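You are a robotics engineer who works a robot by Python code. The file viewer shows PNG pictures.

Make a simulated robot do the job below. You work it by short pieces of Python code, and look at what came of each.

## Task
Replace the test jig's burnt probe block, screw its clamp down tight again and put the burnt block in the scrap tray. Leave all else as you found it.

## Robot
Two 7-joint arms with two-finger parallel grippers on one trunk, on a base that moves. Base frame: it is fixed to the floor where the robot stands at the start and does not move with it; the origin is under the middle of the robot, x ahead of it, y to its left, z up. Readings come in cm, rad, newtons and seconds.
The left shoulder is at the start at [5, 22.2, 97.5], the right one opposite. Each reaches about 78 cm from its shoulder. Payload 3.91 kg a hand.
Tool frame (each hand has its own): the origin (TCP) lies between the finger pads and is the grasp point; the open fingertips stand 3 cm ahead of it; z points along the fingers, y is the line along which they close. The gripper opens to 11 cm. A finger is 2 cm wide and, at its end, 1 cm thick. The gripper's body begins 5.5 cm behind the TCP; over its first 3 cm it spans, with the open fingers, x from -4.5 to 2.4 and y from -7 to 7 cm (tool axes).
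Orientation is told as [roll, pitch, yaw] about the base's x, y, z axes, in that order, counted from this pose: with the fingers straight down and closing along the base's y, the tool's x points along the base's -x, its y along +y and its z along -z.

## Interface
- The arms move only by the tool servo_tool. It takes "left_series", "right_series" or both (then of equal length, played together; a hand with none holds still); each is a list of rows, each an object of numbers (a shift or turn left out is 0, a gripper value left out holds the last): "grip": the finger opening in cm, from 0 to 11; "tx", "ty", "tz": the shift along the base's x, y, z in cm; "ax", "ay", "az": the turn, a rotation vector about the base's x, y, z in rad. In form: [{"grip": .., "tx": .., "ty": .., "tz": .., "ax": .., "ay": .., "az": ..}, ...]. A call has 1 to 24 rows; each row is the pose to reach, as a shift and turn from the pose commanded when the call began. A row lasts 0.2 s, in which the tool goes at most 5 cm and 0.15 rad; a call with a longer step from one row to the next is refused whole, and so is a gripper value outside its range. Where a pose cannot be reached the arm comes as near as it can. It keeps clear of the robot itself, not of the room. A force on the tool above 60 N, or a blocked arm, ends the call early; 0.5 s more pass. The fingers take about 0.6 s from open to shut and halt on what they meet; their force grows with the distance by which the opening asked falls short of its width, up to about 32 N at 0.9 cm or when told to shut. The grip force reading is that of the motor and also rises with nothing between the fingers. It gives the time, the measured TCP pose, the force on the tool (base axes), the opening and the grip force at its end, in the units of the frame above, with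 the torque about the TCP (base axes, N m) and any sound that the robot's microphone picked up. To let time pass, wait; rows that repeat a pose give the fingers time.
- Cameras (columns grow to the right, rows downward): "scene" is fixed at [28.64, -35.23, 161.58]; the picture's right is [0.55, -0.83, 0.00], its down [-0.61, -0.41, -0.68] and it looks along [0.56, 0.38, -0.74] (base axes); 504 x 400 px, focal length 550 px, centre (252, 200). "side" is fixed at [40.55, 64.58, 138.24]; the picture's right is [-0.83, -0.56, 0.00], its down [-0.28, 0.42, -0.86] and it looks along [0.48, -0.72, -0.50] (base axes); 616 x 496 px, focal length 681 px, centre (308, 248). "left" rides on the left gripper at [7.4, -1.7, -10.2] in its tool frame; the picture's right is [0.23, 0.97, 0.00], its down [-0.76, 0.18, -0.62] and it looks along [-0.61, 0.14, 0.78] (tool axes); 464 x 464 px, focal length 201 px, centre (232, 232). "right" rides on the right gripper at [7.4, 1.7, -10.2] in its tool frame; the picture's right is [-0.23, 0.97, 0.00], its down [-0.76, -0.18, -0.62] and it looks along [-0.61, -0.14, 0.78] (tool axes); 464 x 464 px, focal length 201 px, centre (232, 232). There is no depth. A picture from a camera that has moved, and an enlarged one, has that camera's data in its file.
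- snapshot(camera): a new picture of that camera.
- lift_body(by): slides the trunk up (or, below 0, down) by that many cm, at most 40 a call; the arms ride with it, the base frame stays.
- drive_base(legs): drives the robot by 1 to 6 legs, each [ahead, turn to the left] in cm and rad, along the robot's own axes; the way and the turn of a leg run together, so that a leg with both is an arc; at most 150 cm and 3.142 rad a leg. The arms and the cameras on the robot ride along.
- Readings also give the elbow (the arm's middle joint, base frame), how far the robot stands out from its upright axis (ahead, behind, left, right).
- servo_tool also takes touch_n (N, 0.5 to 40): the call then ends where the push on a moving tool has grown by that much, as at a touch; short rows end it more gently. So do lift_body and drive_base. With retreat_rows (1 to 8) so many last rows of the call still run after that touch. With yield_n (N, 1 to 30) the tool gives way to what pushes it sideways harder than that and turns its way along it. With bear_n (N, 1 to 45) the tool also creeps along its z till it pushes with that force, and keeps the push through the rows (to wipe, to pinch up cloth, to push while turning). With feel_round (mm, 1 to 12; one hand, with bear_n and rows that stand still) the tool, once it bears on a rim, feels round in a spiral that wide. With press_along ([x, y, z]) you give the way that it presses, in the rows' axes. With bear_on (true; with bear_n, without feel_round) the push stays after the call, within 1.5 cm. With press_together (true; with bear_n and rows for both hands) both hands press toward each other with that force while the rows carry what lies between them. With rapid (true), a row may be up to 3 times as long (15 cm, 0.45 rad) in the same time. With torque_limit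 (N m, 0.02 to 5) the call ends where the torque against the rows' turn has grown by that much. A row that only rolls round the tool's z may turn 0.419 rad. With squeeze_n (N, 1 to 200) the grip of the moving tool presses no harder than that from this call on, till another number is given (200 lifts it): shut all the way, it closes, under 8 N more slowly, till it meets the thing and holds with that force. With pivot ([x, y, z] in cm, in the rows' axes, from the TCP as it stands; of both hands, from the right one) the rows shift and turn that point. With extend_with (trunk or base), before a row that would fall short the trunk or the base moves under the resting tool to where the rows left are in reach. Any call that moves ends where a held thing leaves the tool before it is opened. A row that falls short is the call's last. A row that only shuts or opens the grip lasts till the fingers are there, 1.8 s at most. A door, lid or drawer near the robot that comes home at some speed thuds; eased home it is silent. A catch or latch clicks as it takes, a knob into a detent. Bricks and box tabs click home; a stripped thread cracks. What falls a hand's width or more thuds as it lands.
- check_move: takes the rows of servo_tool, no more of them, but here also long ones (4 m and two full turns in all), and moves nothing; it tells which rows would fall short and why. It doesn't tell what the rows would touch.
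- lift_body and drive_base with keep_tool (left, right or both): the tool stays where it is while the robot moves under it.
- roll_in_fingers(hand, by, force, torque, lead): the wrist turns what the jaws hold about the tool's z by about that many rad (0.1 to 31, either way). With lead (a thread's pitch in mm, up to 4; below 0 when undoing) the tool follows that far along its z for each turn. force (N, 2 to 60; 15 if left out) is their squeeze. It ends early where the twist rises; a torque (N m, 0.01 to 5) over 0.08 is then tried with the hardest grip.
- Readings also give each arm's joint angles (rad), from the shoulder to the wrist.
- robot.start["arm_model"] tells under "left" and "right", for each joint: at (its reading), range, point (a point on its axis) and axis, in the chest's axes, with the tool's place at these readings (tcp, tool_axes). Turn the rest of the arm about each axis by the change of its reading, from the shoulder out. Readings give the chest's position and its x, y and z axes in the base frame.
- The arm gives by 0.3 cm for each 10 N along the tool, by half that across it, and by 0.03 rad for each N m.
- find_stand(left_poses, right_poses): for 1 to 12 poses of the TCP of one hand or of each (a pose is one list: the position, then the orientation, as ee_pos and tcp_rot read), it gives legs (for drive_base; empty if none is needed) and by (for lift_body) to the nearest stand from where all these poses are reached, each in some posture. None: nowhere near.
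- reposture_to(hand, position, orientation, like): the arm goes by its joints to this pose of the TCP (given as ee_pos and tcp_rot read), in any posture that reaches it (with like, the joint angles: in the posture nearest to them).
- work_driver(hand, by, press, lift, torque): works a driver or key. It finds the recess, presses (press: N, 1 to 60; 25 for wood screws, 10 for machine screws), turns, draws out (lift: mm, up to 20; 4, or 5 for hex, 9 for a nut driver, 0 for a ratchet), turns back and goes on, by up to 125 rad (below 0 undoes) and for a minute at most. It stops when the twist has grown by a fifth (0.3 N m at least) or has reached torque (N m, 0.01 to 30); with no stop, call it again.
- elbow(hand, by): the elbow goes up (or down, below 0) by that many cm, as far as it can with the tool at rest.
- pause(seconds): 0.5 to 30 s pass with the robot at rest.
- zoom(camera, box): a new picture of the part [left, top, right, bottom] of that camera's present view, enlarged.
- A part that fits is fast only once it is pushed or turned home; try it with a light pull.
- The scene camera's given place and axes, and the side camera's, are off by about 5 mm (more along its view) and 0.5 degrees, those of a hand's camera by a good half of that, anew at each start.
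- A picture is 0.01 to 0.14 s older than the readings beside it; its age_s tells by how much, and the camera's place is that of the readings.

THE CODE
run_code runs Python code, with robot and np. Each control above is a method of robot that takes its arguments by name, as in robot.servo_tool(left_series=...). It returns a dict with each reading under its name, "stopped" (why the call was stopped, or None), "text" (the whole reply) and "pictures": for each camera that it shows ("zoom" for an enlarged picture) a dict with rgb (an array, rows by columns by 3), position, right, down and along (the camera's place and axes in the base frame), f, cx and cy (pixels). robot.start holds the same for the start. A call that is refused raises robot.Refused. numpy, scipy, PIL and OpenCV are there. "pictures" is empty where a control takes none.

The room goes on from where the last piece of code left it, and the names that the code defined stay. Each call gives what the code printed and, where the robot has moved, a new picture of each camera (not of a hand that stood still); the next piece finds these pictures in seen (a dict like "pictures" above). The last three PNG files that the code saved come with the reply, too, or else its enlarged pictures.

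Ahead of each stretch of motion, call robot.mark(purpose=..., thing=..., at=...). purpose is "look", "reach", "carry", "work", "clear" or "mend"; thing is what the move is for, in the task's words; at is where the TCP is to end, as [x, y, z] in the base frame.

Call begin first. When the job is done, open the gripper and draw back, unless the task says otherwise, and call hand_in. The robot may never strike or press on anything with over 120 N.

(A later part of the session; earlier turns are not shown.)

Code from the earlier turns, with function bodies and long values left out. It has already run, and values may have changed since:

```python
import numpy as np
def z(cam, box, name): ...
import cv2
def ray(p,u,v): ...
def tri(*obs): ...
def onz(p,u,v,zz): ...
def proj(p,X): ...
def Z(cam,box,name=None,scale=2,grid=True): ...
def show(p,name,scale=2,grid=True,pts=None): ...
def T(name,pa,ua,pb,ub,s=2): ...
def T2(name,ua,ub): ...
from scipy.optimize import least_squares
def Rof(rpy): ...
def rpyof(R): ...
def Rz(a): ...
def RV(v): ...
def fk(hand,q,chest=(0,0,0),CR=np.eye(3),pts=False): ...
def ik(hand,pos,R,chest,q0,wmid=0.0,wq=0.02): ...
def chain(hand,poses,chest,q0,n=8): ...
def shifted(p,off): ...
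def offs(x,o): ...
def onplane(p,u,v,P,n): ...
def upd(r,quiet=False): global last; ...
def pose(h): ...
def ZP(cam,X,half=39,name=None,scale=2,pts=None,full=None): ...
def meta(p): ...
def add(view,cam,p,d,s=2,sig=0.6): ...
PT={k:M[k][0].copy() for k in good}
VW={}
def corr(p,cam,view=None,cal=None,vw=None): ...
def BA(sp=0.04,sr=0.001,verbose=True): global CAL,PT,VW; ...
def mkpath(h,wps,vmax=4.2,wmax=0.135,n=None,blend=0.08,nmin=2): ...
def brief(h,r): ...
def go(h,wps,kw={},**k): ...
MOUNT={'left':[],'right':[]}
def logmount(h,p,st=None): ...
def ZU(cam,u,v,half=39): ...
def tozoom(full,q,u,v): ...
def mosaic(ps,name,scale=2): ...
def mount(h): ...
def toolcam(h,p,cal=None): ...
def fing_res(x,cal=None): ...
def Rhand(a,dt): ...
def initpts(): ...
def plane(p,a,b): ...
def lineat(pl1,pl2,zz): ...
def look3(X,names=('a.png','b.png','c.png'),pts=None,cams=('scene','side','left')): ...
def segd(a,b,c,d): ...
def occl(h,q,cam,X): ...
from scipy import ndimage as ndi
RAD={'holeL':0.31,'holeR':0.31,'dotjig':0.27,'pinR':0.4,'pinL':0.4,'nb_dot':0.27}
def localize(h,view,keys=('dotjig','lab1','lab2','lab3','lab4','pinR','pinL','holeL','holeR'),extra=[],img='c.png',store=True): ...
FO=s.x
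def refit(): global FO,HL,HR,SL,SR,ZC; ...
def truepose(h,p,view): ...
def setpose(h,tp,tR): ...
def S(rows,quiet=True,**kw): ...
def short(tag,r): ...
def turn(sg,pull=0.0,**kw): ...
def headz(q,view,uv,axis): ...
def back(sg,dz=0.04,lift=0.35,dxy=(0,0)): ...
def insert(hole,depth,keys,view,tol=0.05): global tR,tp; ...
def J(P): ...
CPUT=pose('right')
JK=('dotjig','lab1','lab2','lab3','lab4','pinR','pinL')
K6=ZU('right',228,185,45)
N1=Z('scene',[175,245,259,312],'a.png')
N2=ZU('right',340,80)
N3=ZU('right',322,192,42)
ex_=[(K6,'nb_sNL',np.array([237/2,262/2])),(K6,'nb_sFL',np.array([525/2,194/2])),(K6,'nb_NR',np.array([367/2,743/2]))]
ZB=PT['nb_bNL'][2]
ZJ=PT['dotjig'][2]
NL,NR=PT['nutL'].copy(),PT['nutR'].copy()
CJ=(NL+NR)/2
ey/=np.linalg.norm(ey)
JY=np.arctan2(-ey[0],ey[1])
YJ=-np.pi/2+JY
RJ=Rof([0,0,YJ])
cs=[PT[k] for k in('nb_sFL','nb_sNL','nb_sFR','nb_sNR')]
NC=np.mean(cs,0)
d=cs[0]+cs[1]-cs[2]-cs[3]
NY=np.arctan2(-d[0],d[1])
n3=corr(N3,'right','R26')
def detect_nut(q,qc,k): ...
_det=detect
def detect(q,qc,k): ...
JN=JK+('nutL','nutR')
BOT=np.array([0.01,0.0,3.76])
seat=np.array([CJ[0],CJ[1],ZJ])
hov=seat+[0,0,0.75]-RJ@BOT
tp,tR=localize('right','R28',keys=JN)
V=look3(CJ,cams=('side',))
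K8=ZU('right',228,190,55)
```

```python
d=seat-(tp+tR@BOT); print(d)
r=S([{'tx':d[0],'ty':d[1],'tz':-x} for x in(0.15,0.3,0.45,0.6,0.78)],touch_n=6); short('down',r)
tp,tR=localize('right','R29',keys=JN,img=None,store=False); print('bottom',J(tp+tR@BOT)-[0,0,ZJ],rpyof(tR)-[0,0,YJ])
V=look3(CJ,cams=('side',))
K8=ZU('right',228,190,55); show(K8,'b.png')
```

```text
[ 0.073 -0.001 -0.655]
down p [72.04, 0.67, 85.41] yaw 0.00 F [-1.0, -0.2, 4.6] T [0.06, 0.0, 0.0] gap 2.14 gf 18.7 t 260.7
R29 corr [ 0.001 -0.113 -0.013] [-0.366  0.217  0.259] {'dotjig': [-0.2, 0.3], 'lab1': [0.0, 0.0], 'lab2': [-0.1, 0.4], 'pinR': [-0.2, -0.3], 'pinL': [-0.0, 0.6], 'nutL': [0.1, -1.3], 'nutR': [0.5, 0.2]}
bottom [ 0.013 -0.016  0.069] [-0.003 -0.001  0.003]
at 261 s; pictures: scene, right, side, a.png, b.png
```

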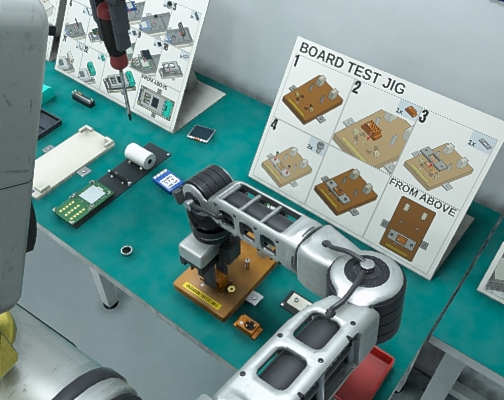

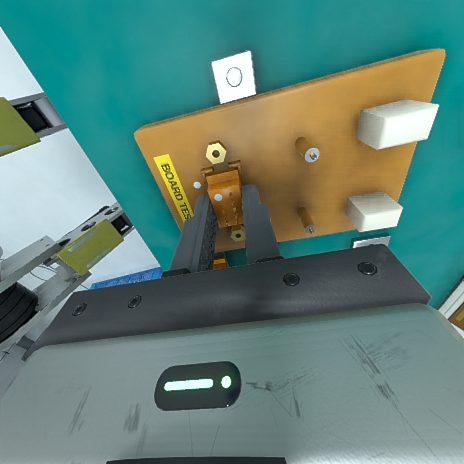

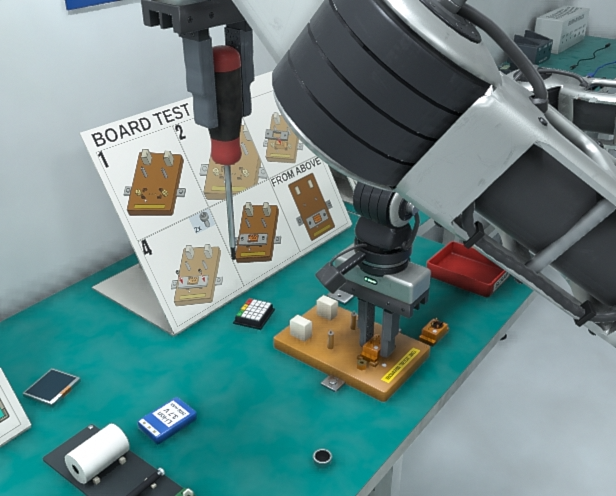

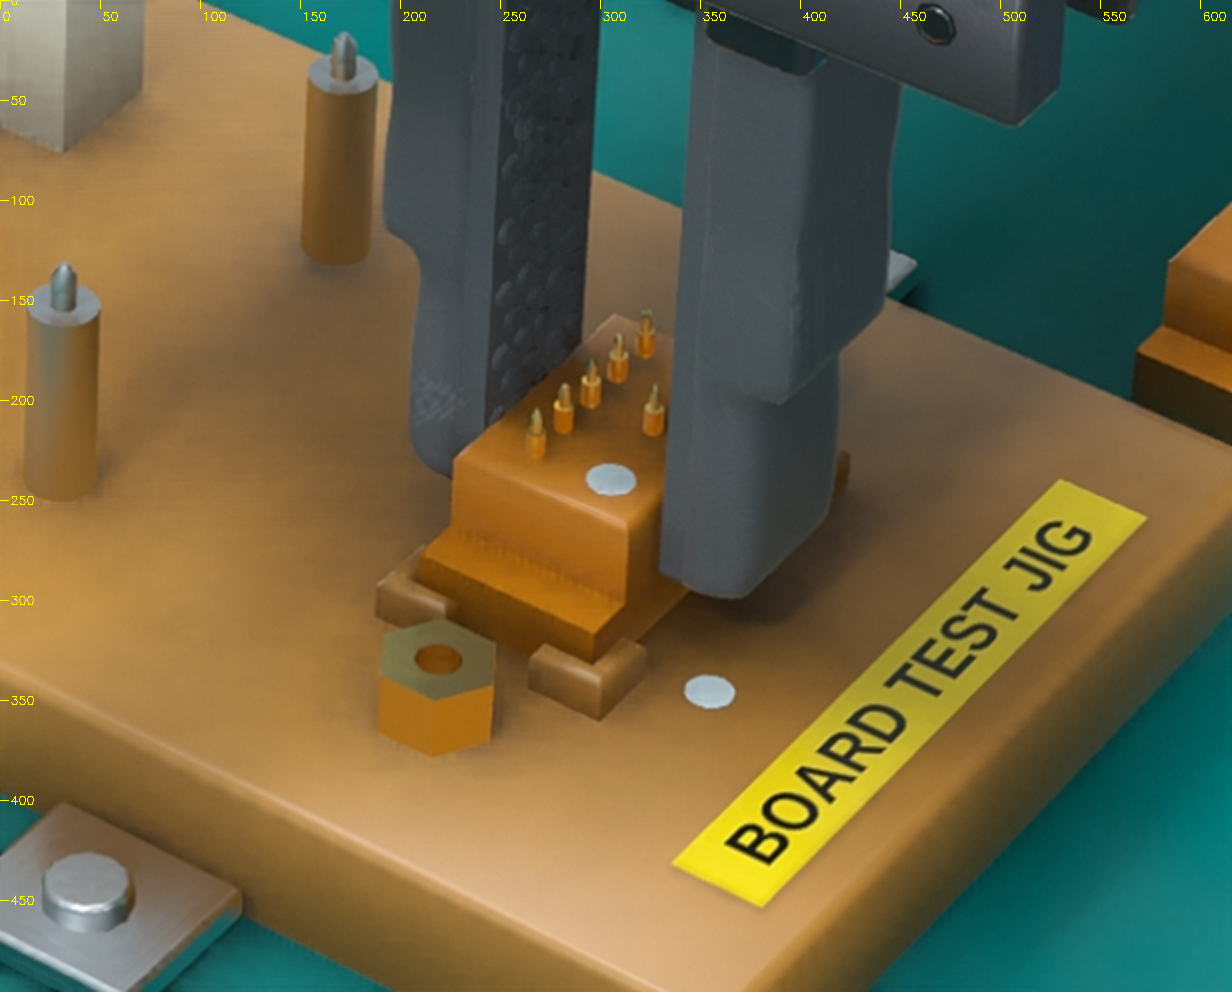

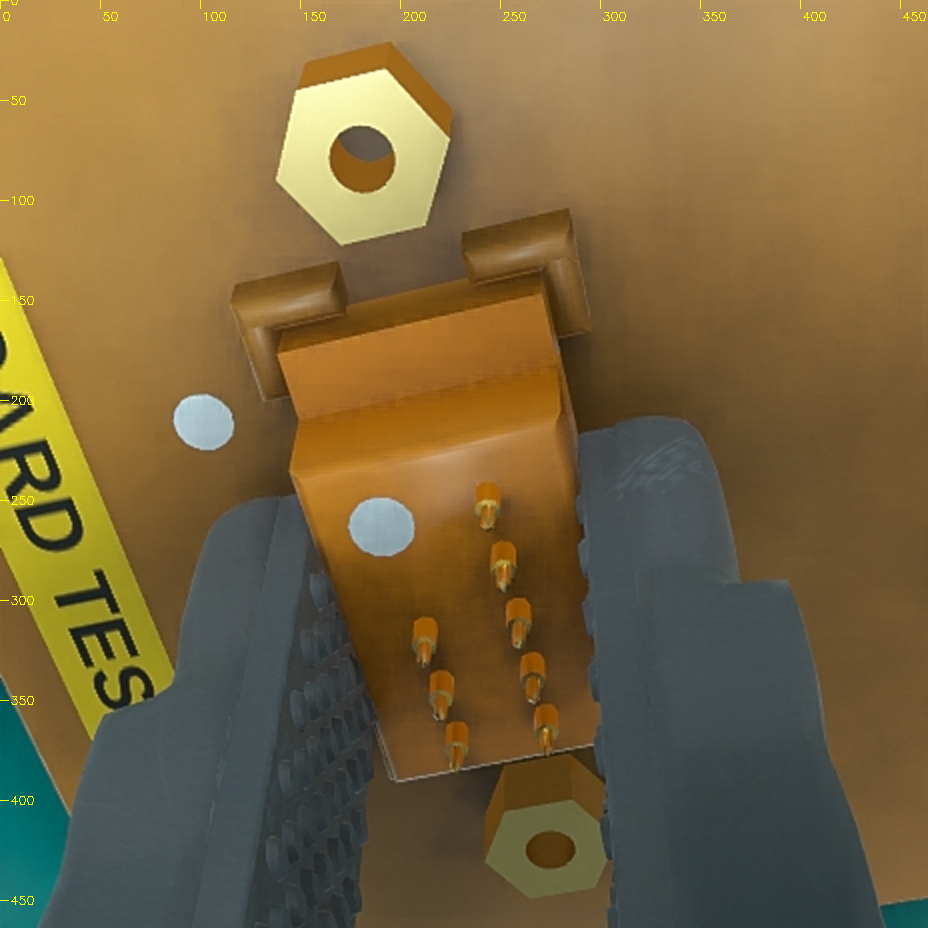

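```python
robot.mark(purpose='clear',thing='new probe block',at=(tp+[0,0,4]).tolist())
r=S([{'grip':3.6}]); short('open',r)
setpose('right',tp-[0,0,0.1],tR); hov=np.array([CPUT[0][0],CPUT[0][1],84.8])
robot.mark(purpose='reach',thing='clamp',at=[hov[0],hov[1],83.2])
r=go('right',[(tp+[0,0,4.0],RJ,4.0),(hov+[0,0,4.6],RJ,4.5),(hov,RJ,4.5)],vmax=3.2,blend=0.1)
K9=ZU('right',228,180,60); show(K9,'b.png')
N3=ZP('right',(HL+HR)/2,42); show(N3,'a.png')
```

```text
open p [72.04, 0.67, 85.42] yaw 0.00 F [0.6, 0.2, 0.1] T [0.02, -0.01, 0.01] gap 3.6 gf 0.1 t 261.7
right pos [83.44, -12.81, 84.64] rot [-0.006, 0.0, -1.646] F [0.2, -0.2, -0.3] T [-0.03, 0.0, -0.02] gap 4.51 gf 0.0 q [1.47, 0.419, -1.686, 1.251, -1.607, 1.396, -0.658] | stopped: None t 264.4
   >> right joints allow a turn about the tool's z of: [3.665, -2.269]
at 264 s; pictures: scene, right, side, b.png, a.png
```

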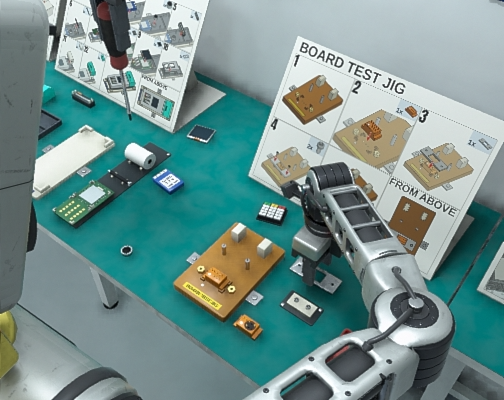

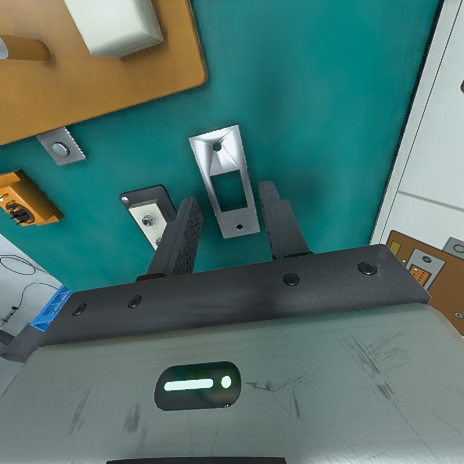

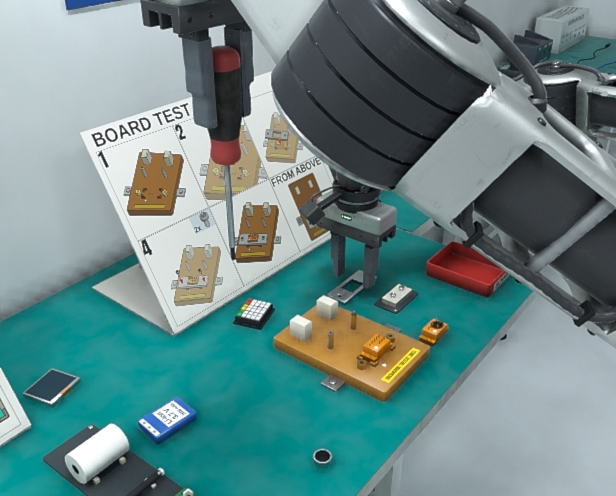

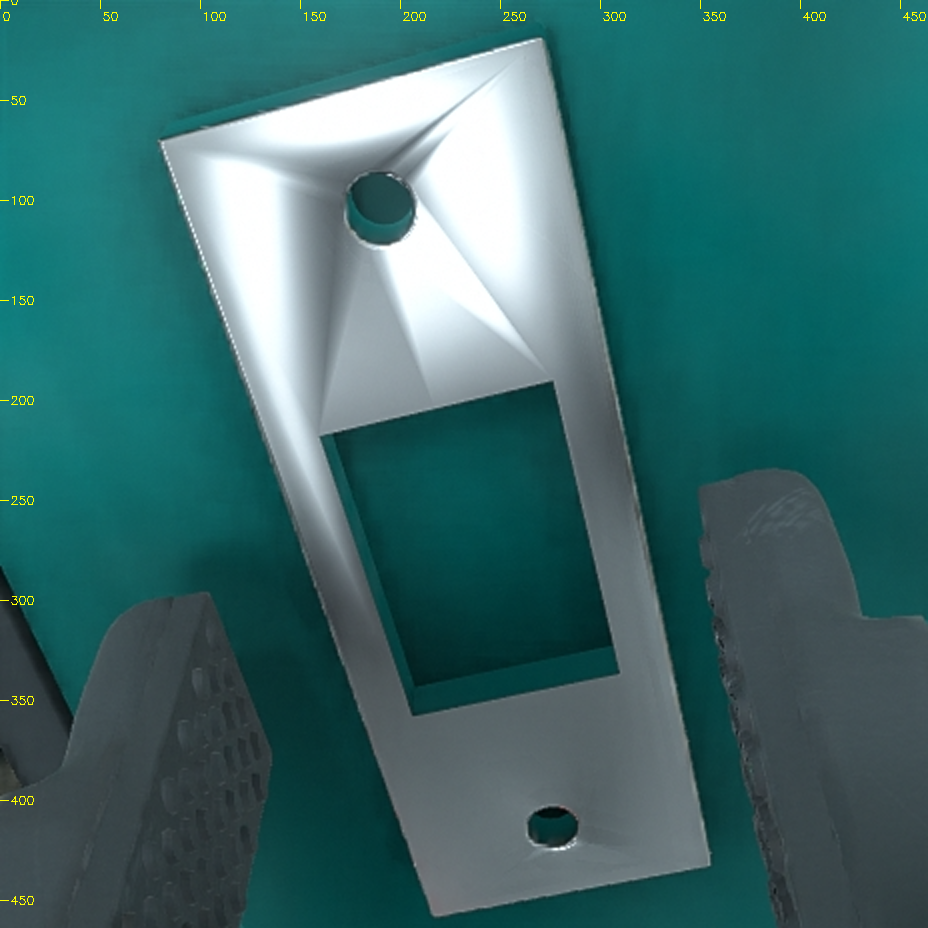

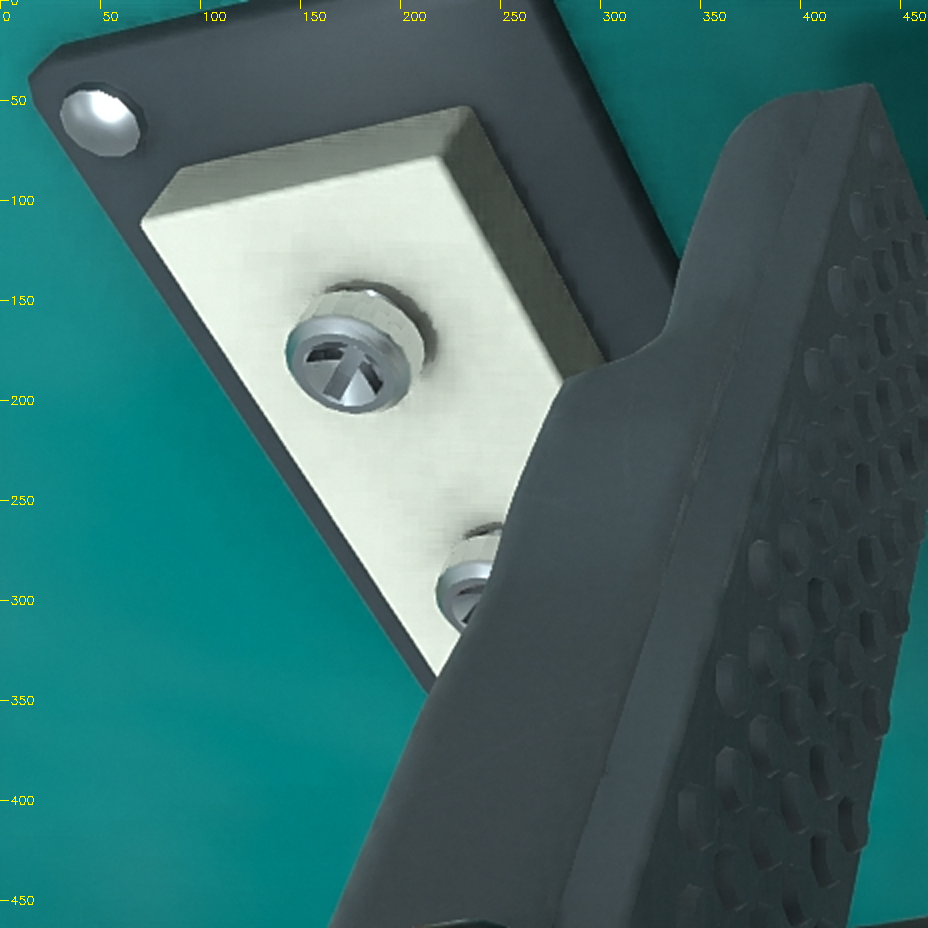

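```python
def fcam(q):
    t=toolcam('right',q); t['position']=t['position']-FO[:3]; return t
def clampfit(q,obs):
    t=fcam(q)
    def f(x): return np.r_[np.concatenate([proj(t,x[:3]+RV(x[3:6])@np.array([a*(x[6] if abs(a)==1 else 1),b*(x[7] if abs(b)==1 else 1),0]))-np.array(uv)/2-.25 for (a,b),uv in obs.items()]),x[3:5]/0.01]
    s=least_squares(f,[0,0,3,0,0,0,1.65,1.15]); print('clamp in tool',s.x,'rms',np.sqrt((s.fun**2).mean())); return s.x
c=clampfit(K9,{(4.5,-1.7):(159,141),(4.5,1.7):(544,37),(-4.5,1.7):(711,866),(-4.5,-1.7):(433,918),(3.5,0):(380.5,208.5),(-3.5,0):(553,828),(1,-1):(320,435),(1,1):(553,381),(-1,1):(620,673),(-1,-1):(413,716)})
p0,R0_=pose('right'); tgt=p0+R0_@c[:3]+[0,0,2.6]; print(tgt)
Rt=Rof([0,0,rpyof(R0_)[2]-c[5]])
r=go('right',[(tgt,Rt,None)],n=3)
if abs(r['right_wrist_force'][2])<3:
    r=S([{'grip':0}],squeeze_n=22); short('shut',r)
K10=ZU('right',228,190,62); show(K10,'b.png')
```

```text
clamp in tool [ 0.105  0.082  4.181 -0.003 -0.004 -0.012  1.648  1.149] rms 0.3539264621244578
[ 83.505 -12.71   83.058]
right pos [83.6, -12.86, 83.07] rot [0.008, -0.002, -1.629] F [0.2, -0.9, 0.3] T [-0.02, 0.01, 0.0] gap 4.51 gf 0.0 q [1.442, 0.405, -1.698, 1.232, -1.632, 1.363, -0.675] | stopped: None t 265.4
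   >> right joints allow a turn about the tool's z of: [3.665, -2.269]
shut p [83.6, -12.86, 83.07] yaw 0.01 F [-0.2, 0.8, 0.4] T [-0.01, 0.0, 0.02] gap 3.36 gf 19.3 t 266.6
at 267 s; pictures: scene, right, side, b.png
```

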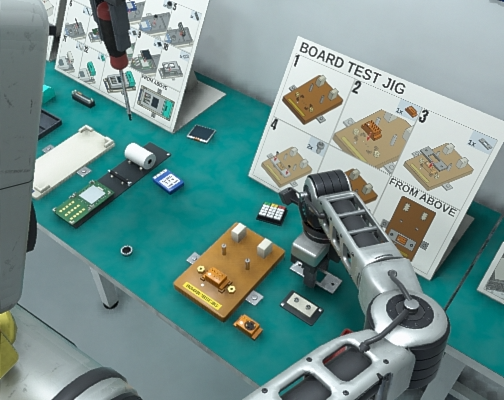

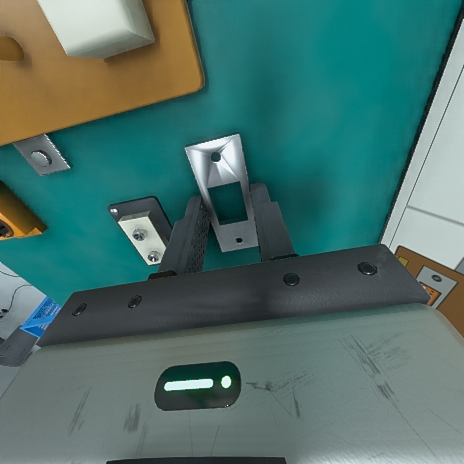

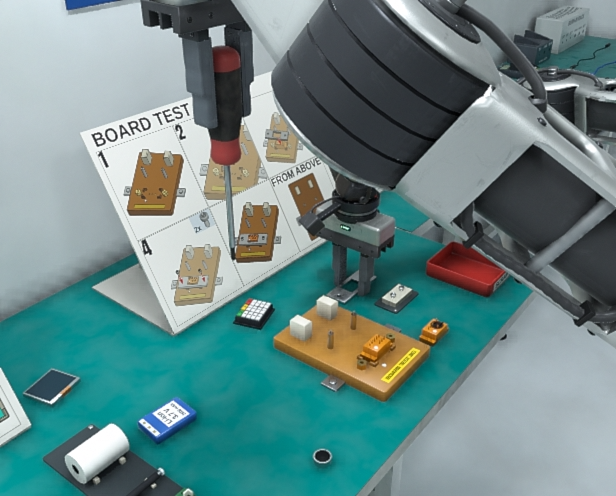

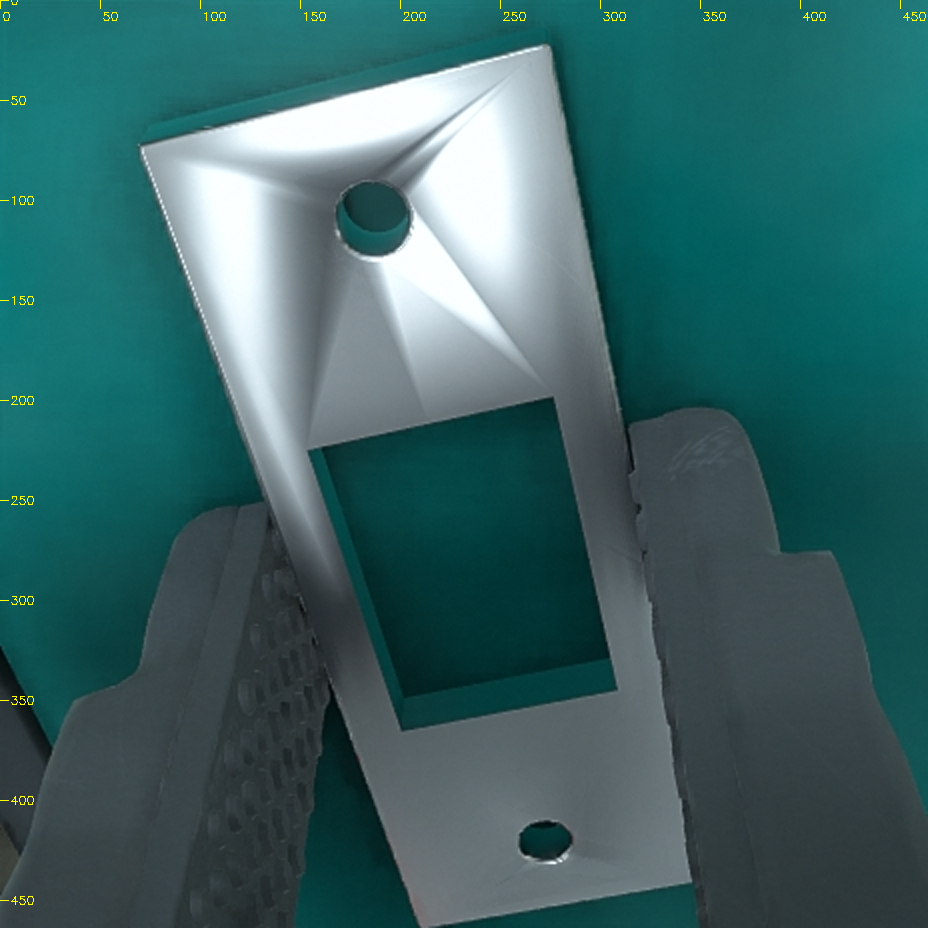

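```python
c=clampfit(K10,{(4.5,-1.7):(139,145),(4.5,1.7):(550,43),(3.5,0):(374,219.5),(-3.5,0):(545.5,841.5),(1,-1):(308,450),(1,1):(554,397),(-1,1):(617,689),(-1,-1):(402,731)})
CT=c[:3].copy(); CRt=RV([0,0,c[5]]); RCJ=RJ@CRt.T
ctop=np.array([CJ[0],CJ[1],ZC]); hov=ctop+[0,0,1.5]-RCJ@CT
robot.mark(purpose='carry',thing='clamp',at=(ctop-RCJ@CT).tolist())
p0,R0_=pose('right')
r=go('right',[(p0+[0,0,6.2],RCJ,None),(hov+[0,0,2.6],RCJ,None),(hov,RCJ,None)],vmax=2.6,blend=0.08)
tp,tR=localize('right','R30',keys=JK); print('clamp',J(tp+tR@CT)-[0,0,ZC],rpyof(tR@CRt)-[0,0,YJ])
V=look3(CJ,cams=('side',))
K11=ZU('right',228,190,62); show(K11,'b.png')
```

```text
clamp in tool [-0.044  0.002  2.546  0.001 -0.005  0.003  1.638  1.148] rms 0.33069806143605346
right pos [72.11, 0.96, 87.17] rot [0.001, 0.006, -1.64] F [-0.6, 0.3, -0.7] T [0.0, -0.03, 0.0] gap 3.36 gf 18.4 q [1.52, 0.216, -1.696, 1.593, -1.623, 1.431, -0.122] | stopped: None t 269.7
   >> right joints allow a turn about the tool's z of: [3.142, -2.793]
R30 corr [ 0.069 -0.047  0.04 ] [-0.445 -0.237  0.905] {'lab1': [-0.1, 0.2], 'pinR': [0.2, -0.2], 'pinL': [0.1, 0.1]}
clamp [0.101 0.114 1.685] [-0.     0.004 -0.002]
at 270 s; pictures: scene, right, side, c.png, a.png, b.png
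```

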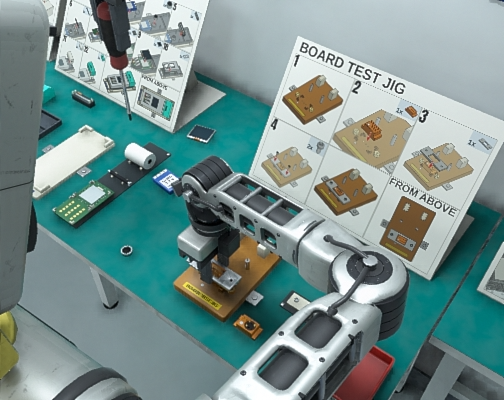

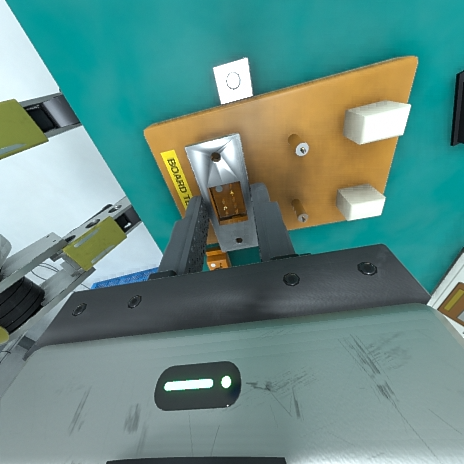

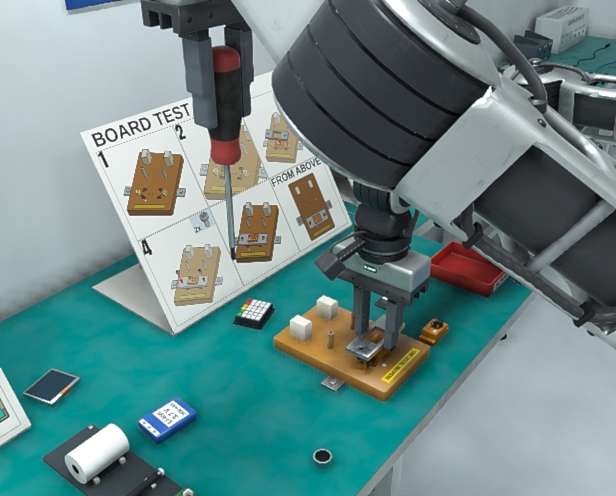

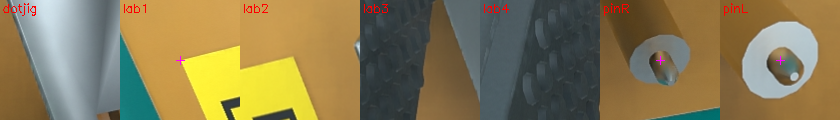

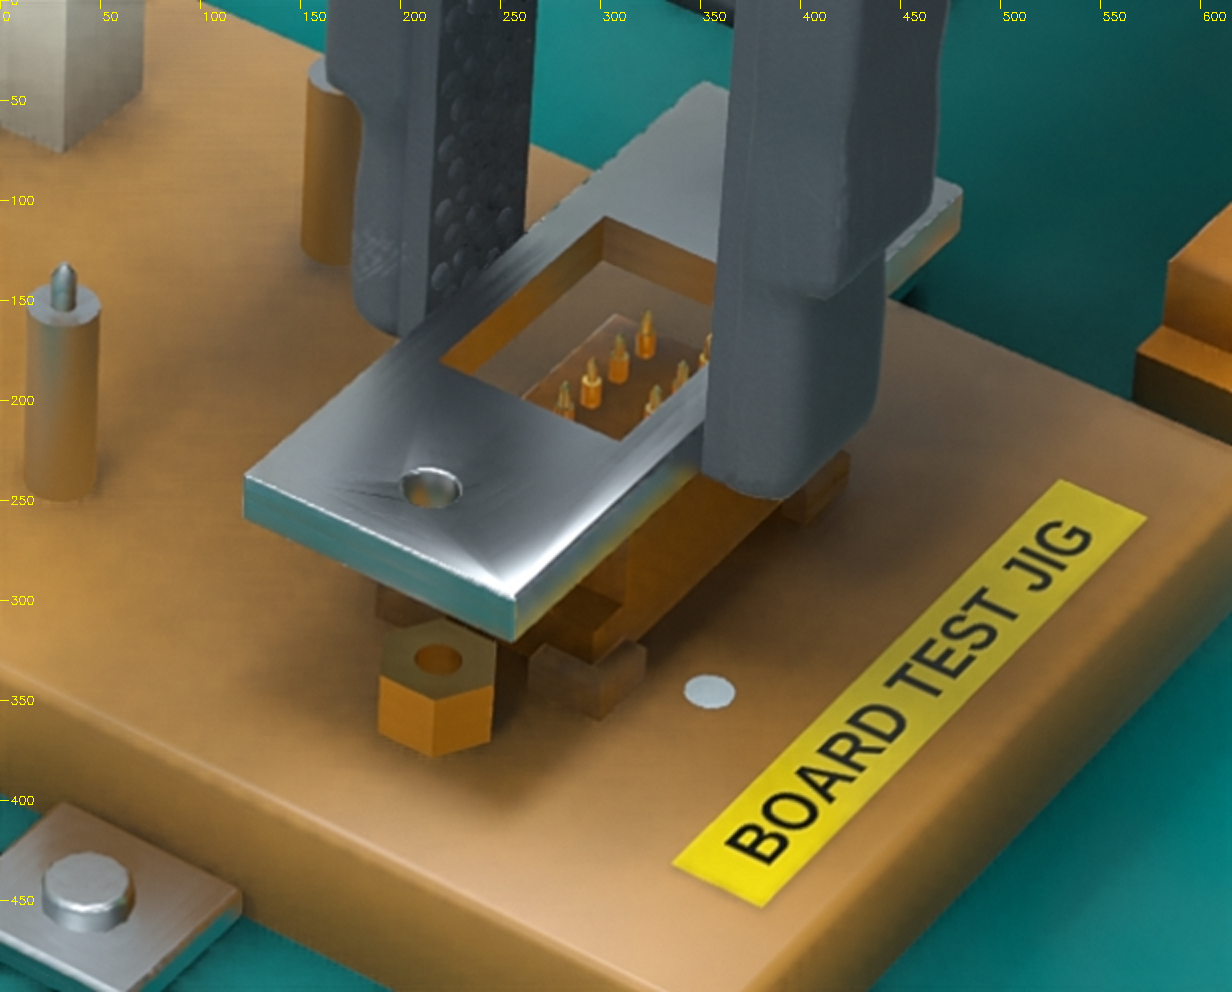

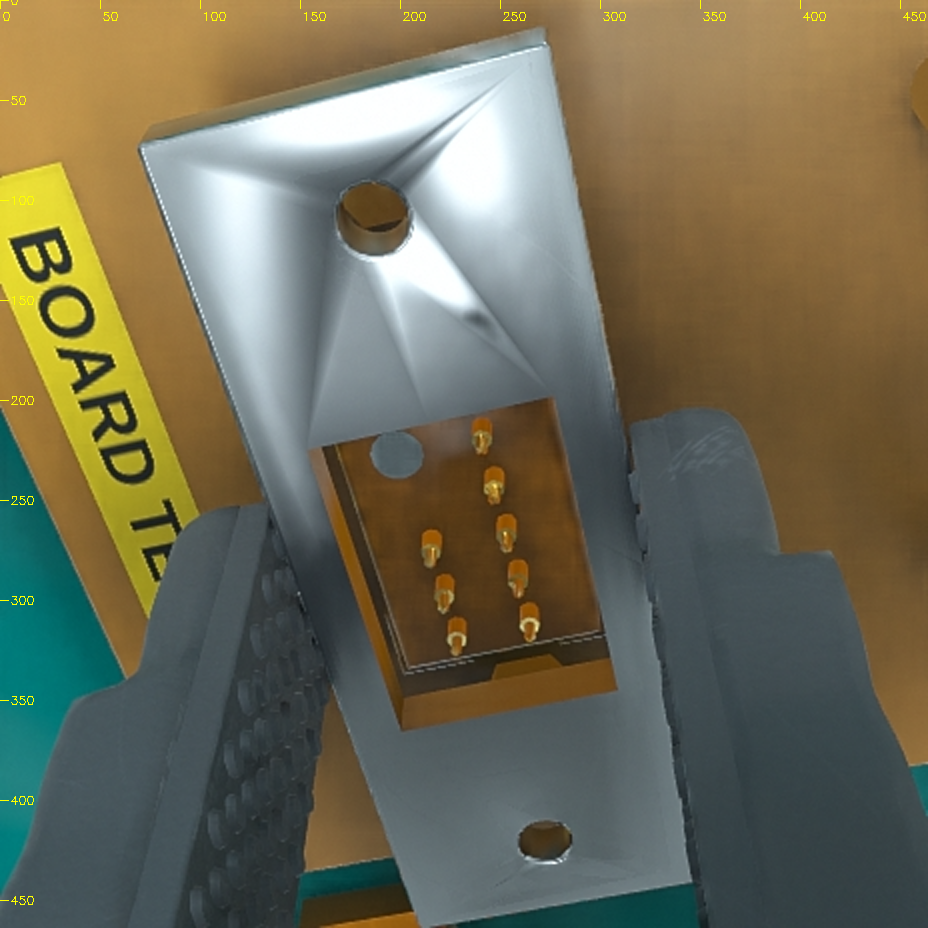

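```python
def clamp_err(view):
    global tp,tR
    tp,tR=localize('right',view,keys=JK,img=None,store=False); print('clamp',J(tp+tR@CT)-[0,0,ZC],rpyof(tR@CRt)-[0,0,YJ]); return ctop-(tp+tR@CT)
d=ctop-(tp+tR@CT)
r=S([{'tx':d[0]*.8,'ty':d[1]*.8,'tz':d[2]+1.25}],touch_n=4); d=clamp_err('R31')
if np.hypot(d[0],d[1])<0.12:
    r=S([{'tx':d[0]*.8,'ty':d[1]*.8,'tz':d[2]+h} for h in(1.05,0.85,0.6,0.35,0.1,-0.08)],touch_n=5); short('down',r); d=clamp_err('R32')
V=look3(CJ,cams=('side',))
K11=ZU('right',228,190,62); show(K11,'b.png')
```

```text
R31 corr [ 0.032 -0.065  0.068] [-0.535  0.067  0.49 ] {'lab1': [-0.2, 0.1], 'lab2': [0.1, 0.1], 'pinR': [0.0, -0.2], 'pinL': [0.2, 0.1]}
clamp [0.024 0.076 1.191] [ 0.001  0.006 -0.001]
down p [72.05, 0.89, 85.47] yaw 0.00 F [0.0, -0.8, 2.4] T [-0.1, -0.01, -0.01] gap 3.36 gf 19.2 t 272.0
R32 corr [ 0.032 -0.064  0.04 ] [0.024 0.688 1.524] {'lab1': [-0.2, 0.2], 'lab2': [-0.1, 0.2], 'pinR': [0.1, -0.7], 'pinL': [0.2, 0.2]}
clamp [0.005 0.034 0.002] [-0.002  0.001 -0.003]
at 272 s; pictures: scene, right, side, a.png, b.png
```

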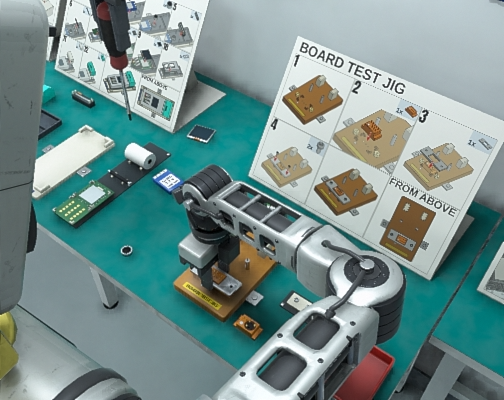

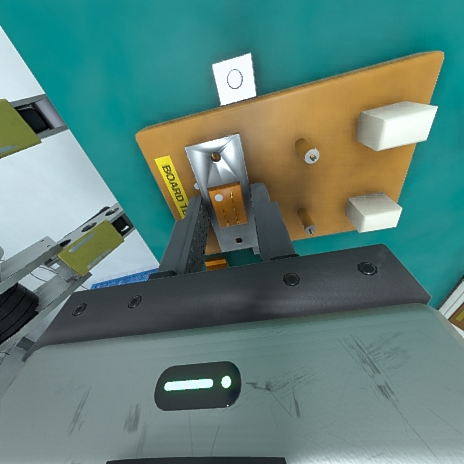

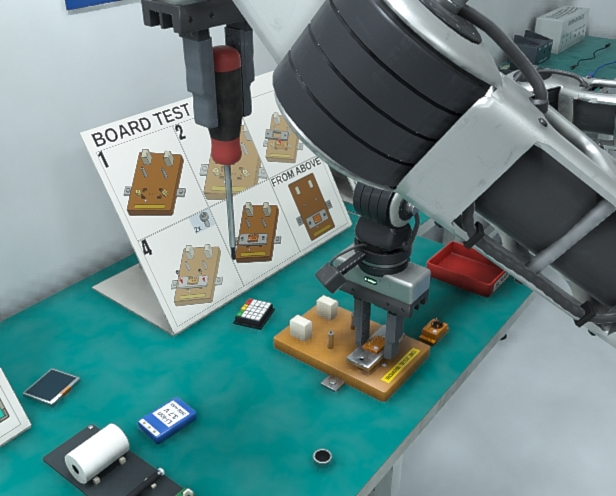

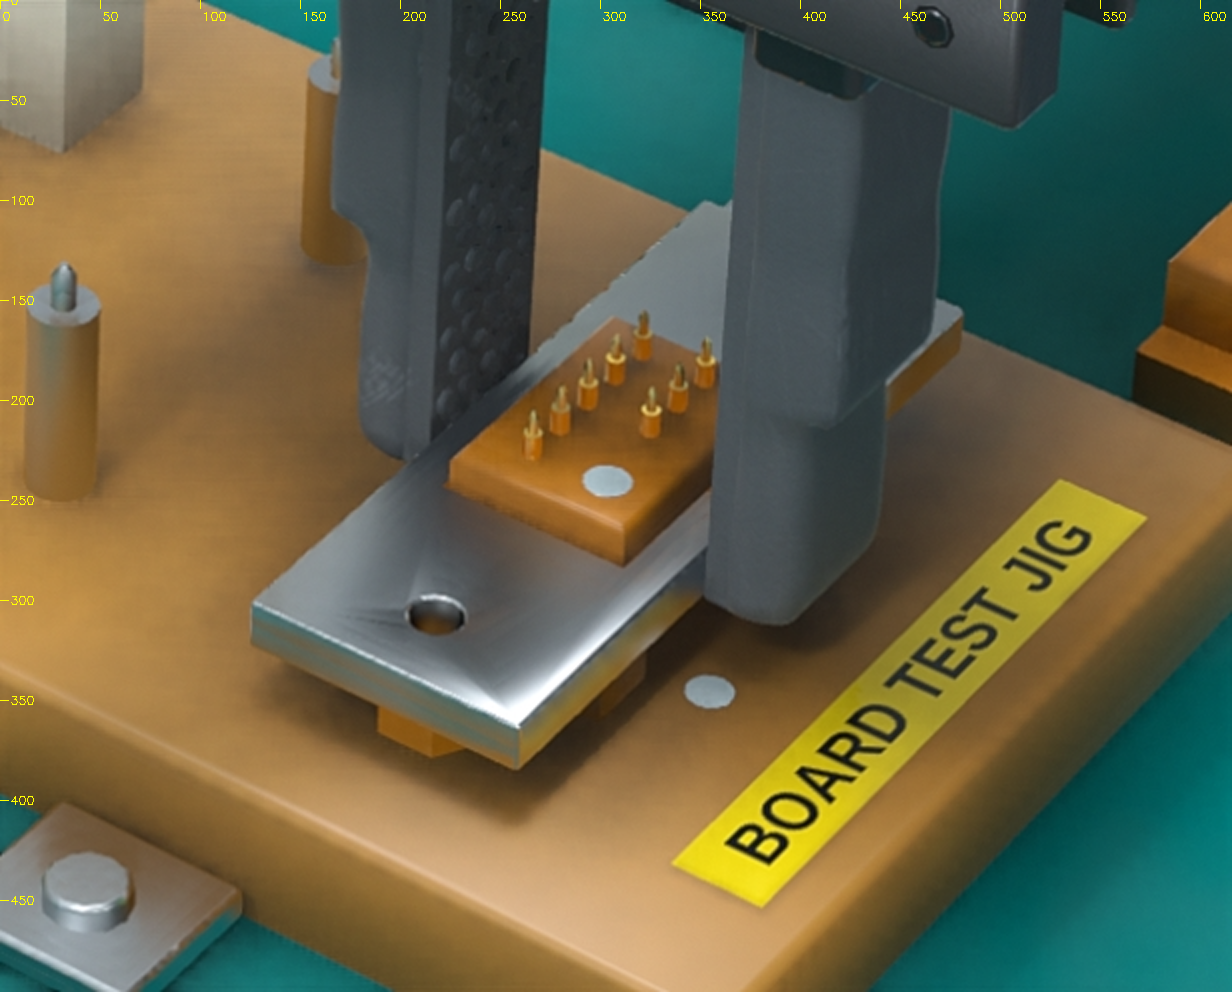

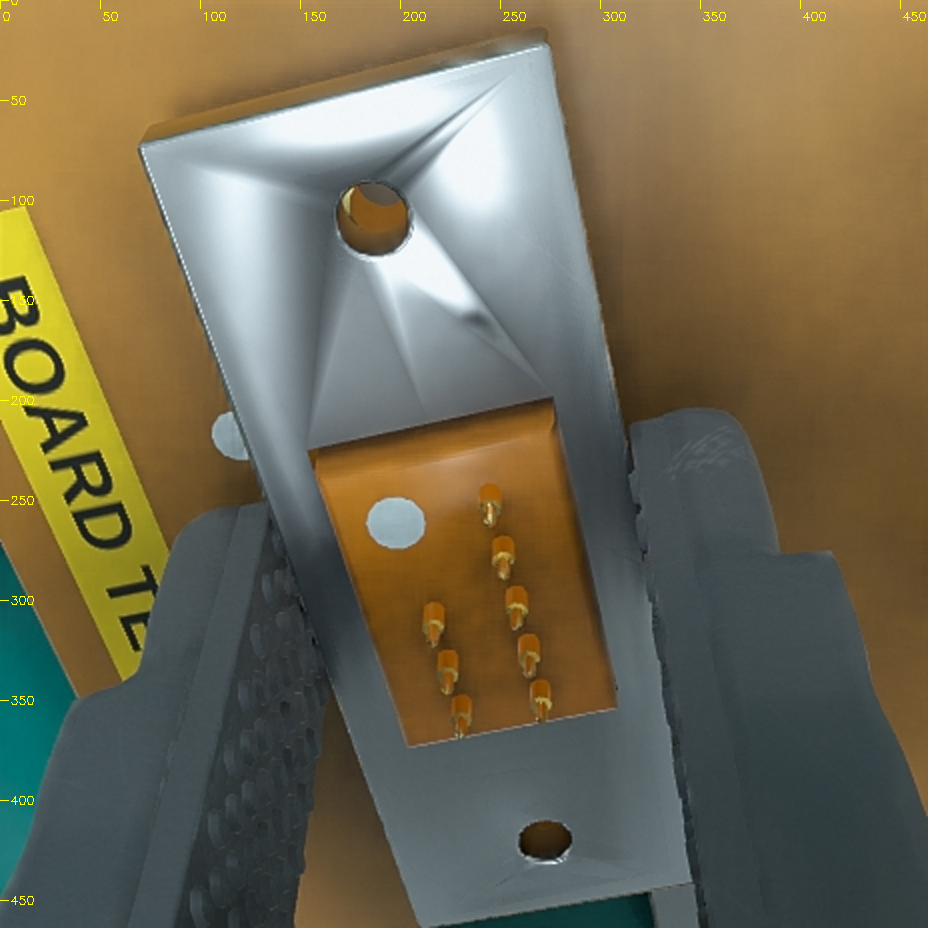

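```python
robot.mark(purpose='clear',thing='clamp',at=(tp+[0,0,3.5]).tolist())
r=S([{'grip':4.3}]); short('open',r)
setpose('right',tp-[0,0,0.07],tR); RR3=Rof([0,0,YJ+0.4]); hov=np.array([HL[0],HL[1],85.6])
robot.mark(purpose='reach',thing='left clamp screw',at=[HL[0],HL[1],84.3])
r=go('right',[(tp+[0,0,3.6],RJ,4.3),(hov+[0,0,3.0],RR3,1.5),(hov,RR3,1.5)],vmax=2.8,blend=0.1)
K12=ZU('right',228,190); show(K12,'b.png')
N2=ZP('right',PT['boltR']); show(N2,'c.png',1)
V=look3(HL,cams=('side',))
```

```text
open p [71.96, 0.93, 85.31] yaw 0.00 F [-0.4, 0.4, 0.2] T [0.02, 0.0, -0.03] gap 4.33 gf 0.0 t 272.7
right pos [76.46, -12.97, 85.48] rot [-0.001, 0.009, -1.237] F [-0.9, 0.1, 0.1] T [0.02, -0.03, -0.01] gap 1.51 gf 0.1 q [1.496, 0.579, -1.707, 1.641, -1.641, 1.395, -0.834] | stopped: None t 275.1
   >> right joints allow a turn about the tool's z of: [3.84, -2.094]
at 275 s; pictures: scene, right, side, b.png, c.png, a.png
```

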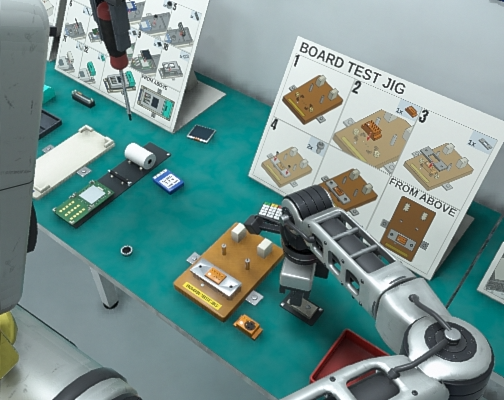

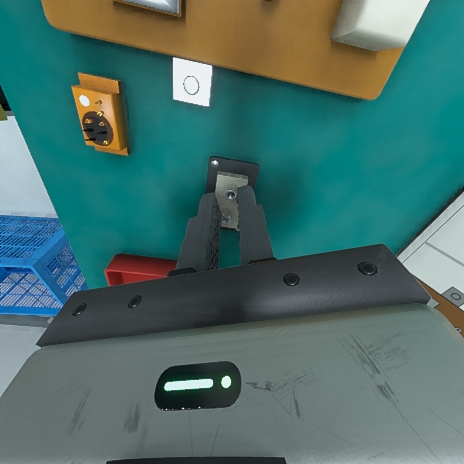

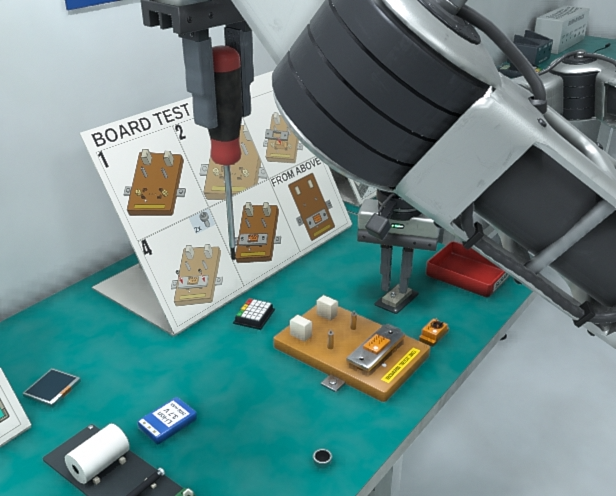

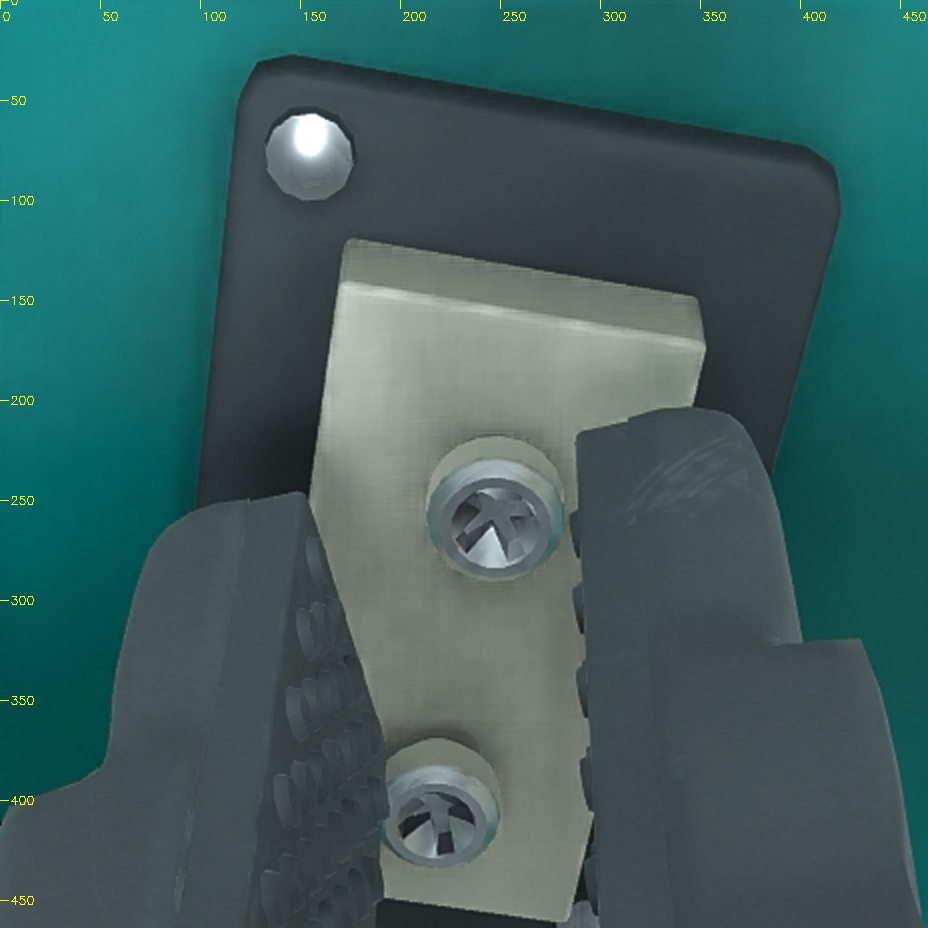

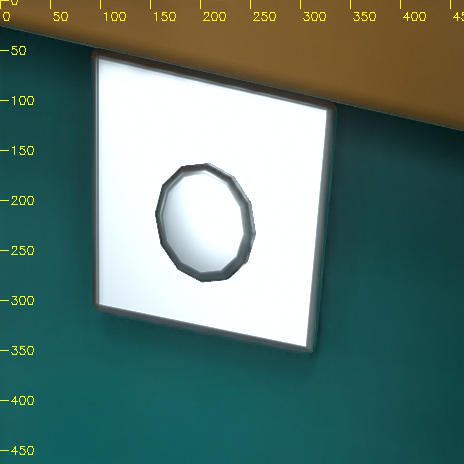

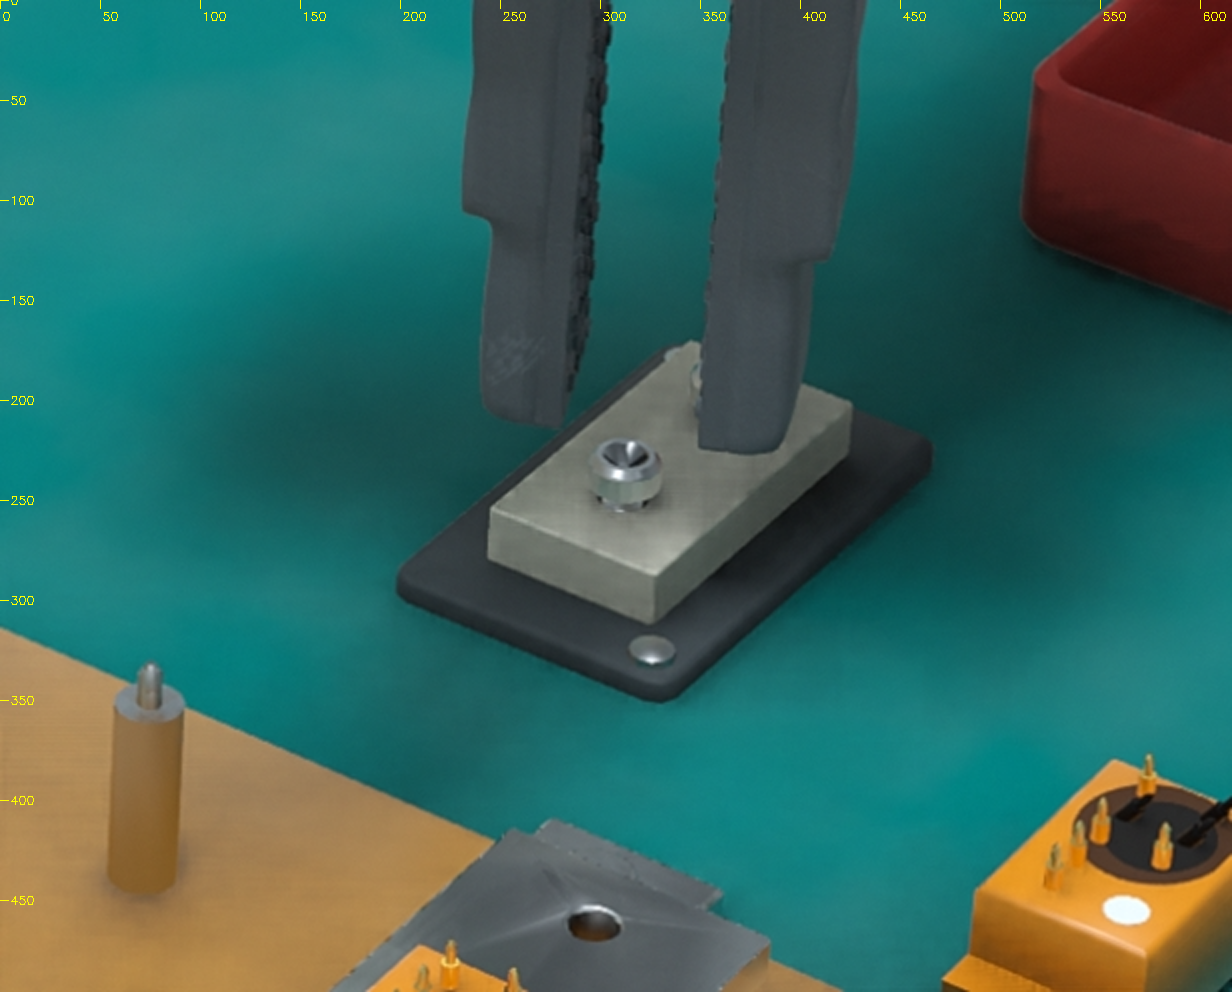

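```python
ex_=[(K12,'h_NL',np.array([339/2,282/2])),(K12,'h_FL',np.array([707/2,345/2])),(K12,'h_FR',np.array([568/2,923/2])),(N2,'boltR',np.array([203.5,222.5]))]
tp,tR=localize('right','R33',keys=(),extra=ex_,img=None); print('off',tp-HL,rpyof(tR))
a=corr(V[0],'side'); b=corr(K12,'right','R33')
hd,e=tri((a,626/2,454/2),(b,495.5/2,528/2)); print('head',hd-HL,e)
hdR=onz(b,437/2,825/2,hd[2]); print('head R',hdR-HR)
q=ZU('right',84,101); qc=corr(q,'right','R33'); RAD['bdot']=0.27; PT['bdot']=onz(qc,232,232,PT['nb_dot'][2]); uv=detect(q,qc,'bdot'); PT['bdot']=onz(qc,*uv,PT['nb_dot'][2]); print(PT['bdot'])
setpose('right',tp,tR)
r=go('right',[(hd+[0,0,2.55],RR3,None)],n=3)
tp,tR=localize('right','R34',keys=('bdot',),img=None,store=False); print('head in tool',tR.T@(hd-tp))
K13=ZU('right',228,190); show(K13,'a.png')
```

```text
R33 corr [ 0.082 -0.042 -0.049] [-0.415 -0.619 -0.541] {'h_NL': [0.5, 0.2], 'h_FL': [-0.3, -0.5], 'h_FR': [-0.4, 0.2], 'boltR': [0.2, 0.1]}
off [-0.068 -0.131  4.44 ] [-0.001  0.007 -1.237]
head [ 0.026 -0.03   0.617] [0.001, 0.001]
head R [ 0.014 -0.023  0.617]
[67.532 -7.52  81.848]
right pos [76.55, -12.74, 84.29] rot [0.003, 0.0, -1.237] F [0.6, -0.3, 0.7] T [-0.05, -0.02, -0.01] gap 1.51 gf 0.0 q [1.475, 0.564, -1.721, 1.628, -1.669, 1.374, -0.827] | stopped: None t 276.1
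   >> right joints allow a turn about the tool's z of: [3.84, -2.094]
R34 corr [-0.046 -0.037  0.037] [-0.335  0.53   0.123] {'bdot': [-0.1, 0.1]}
head in tool [-0.126 -0.039  2.548]
at 276 s; pictures: scene, right, side, a.png
```

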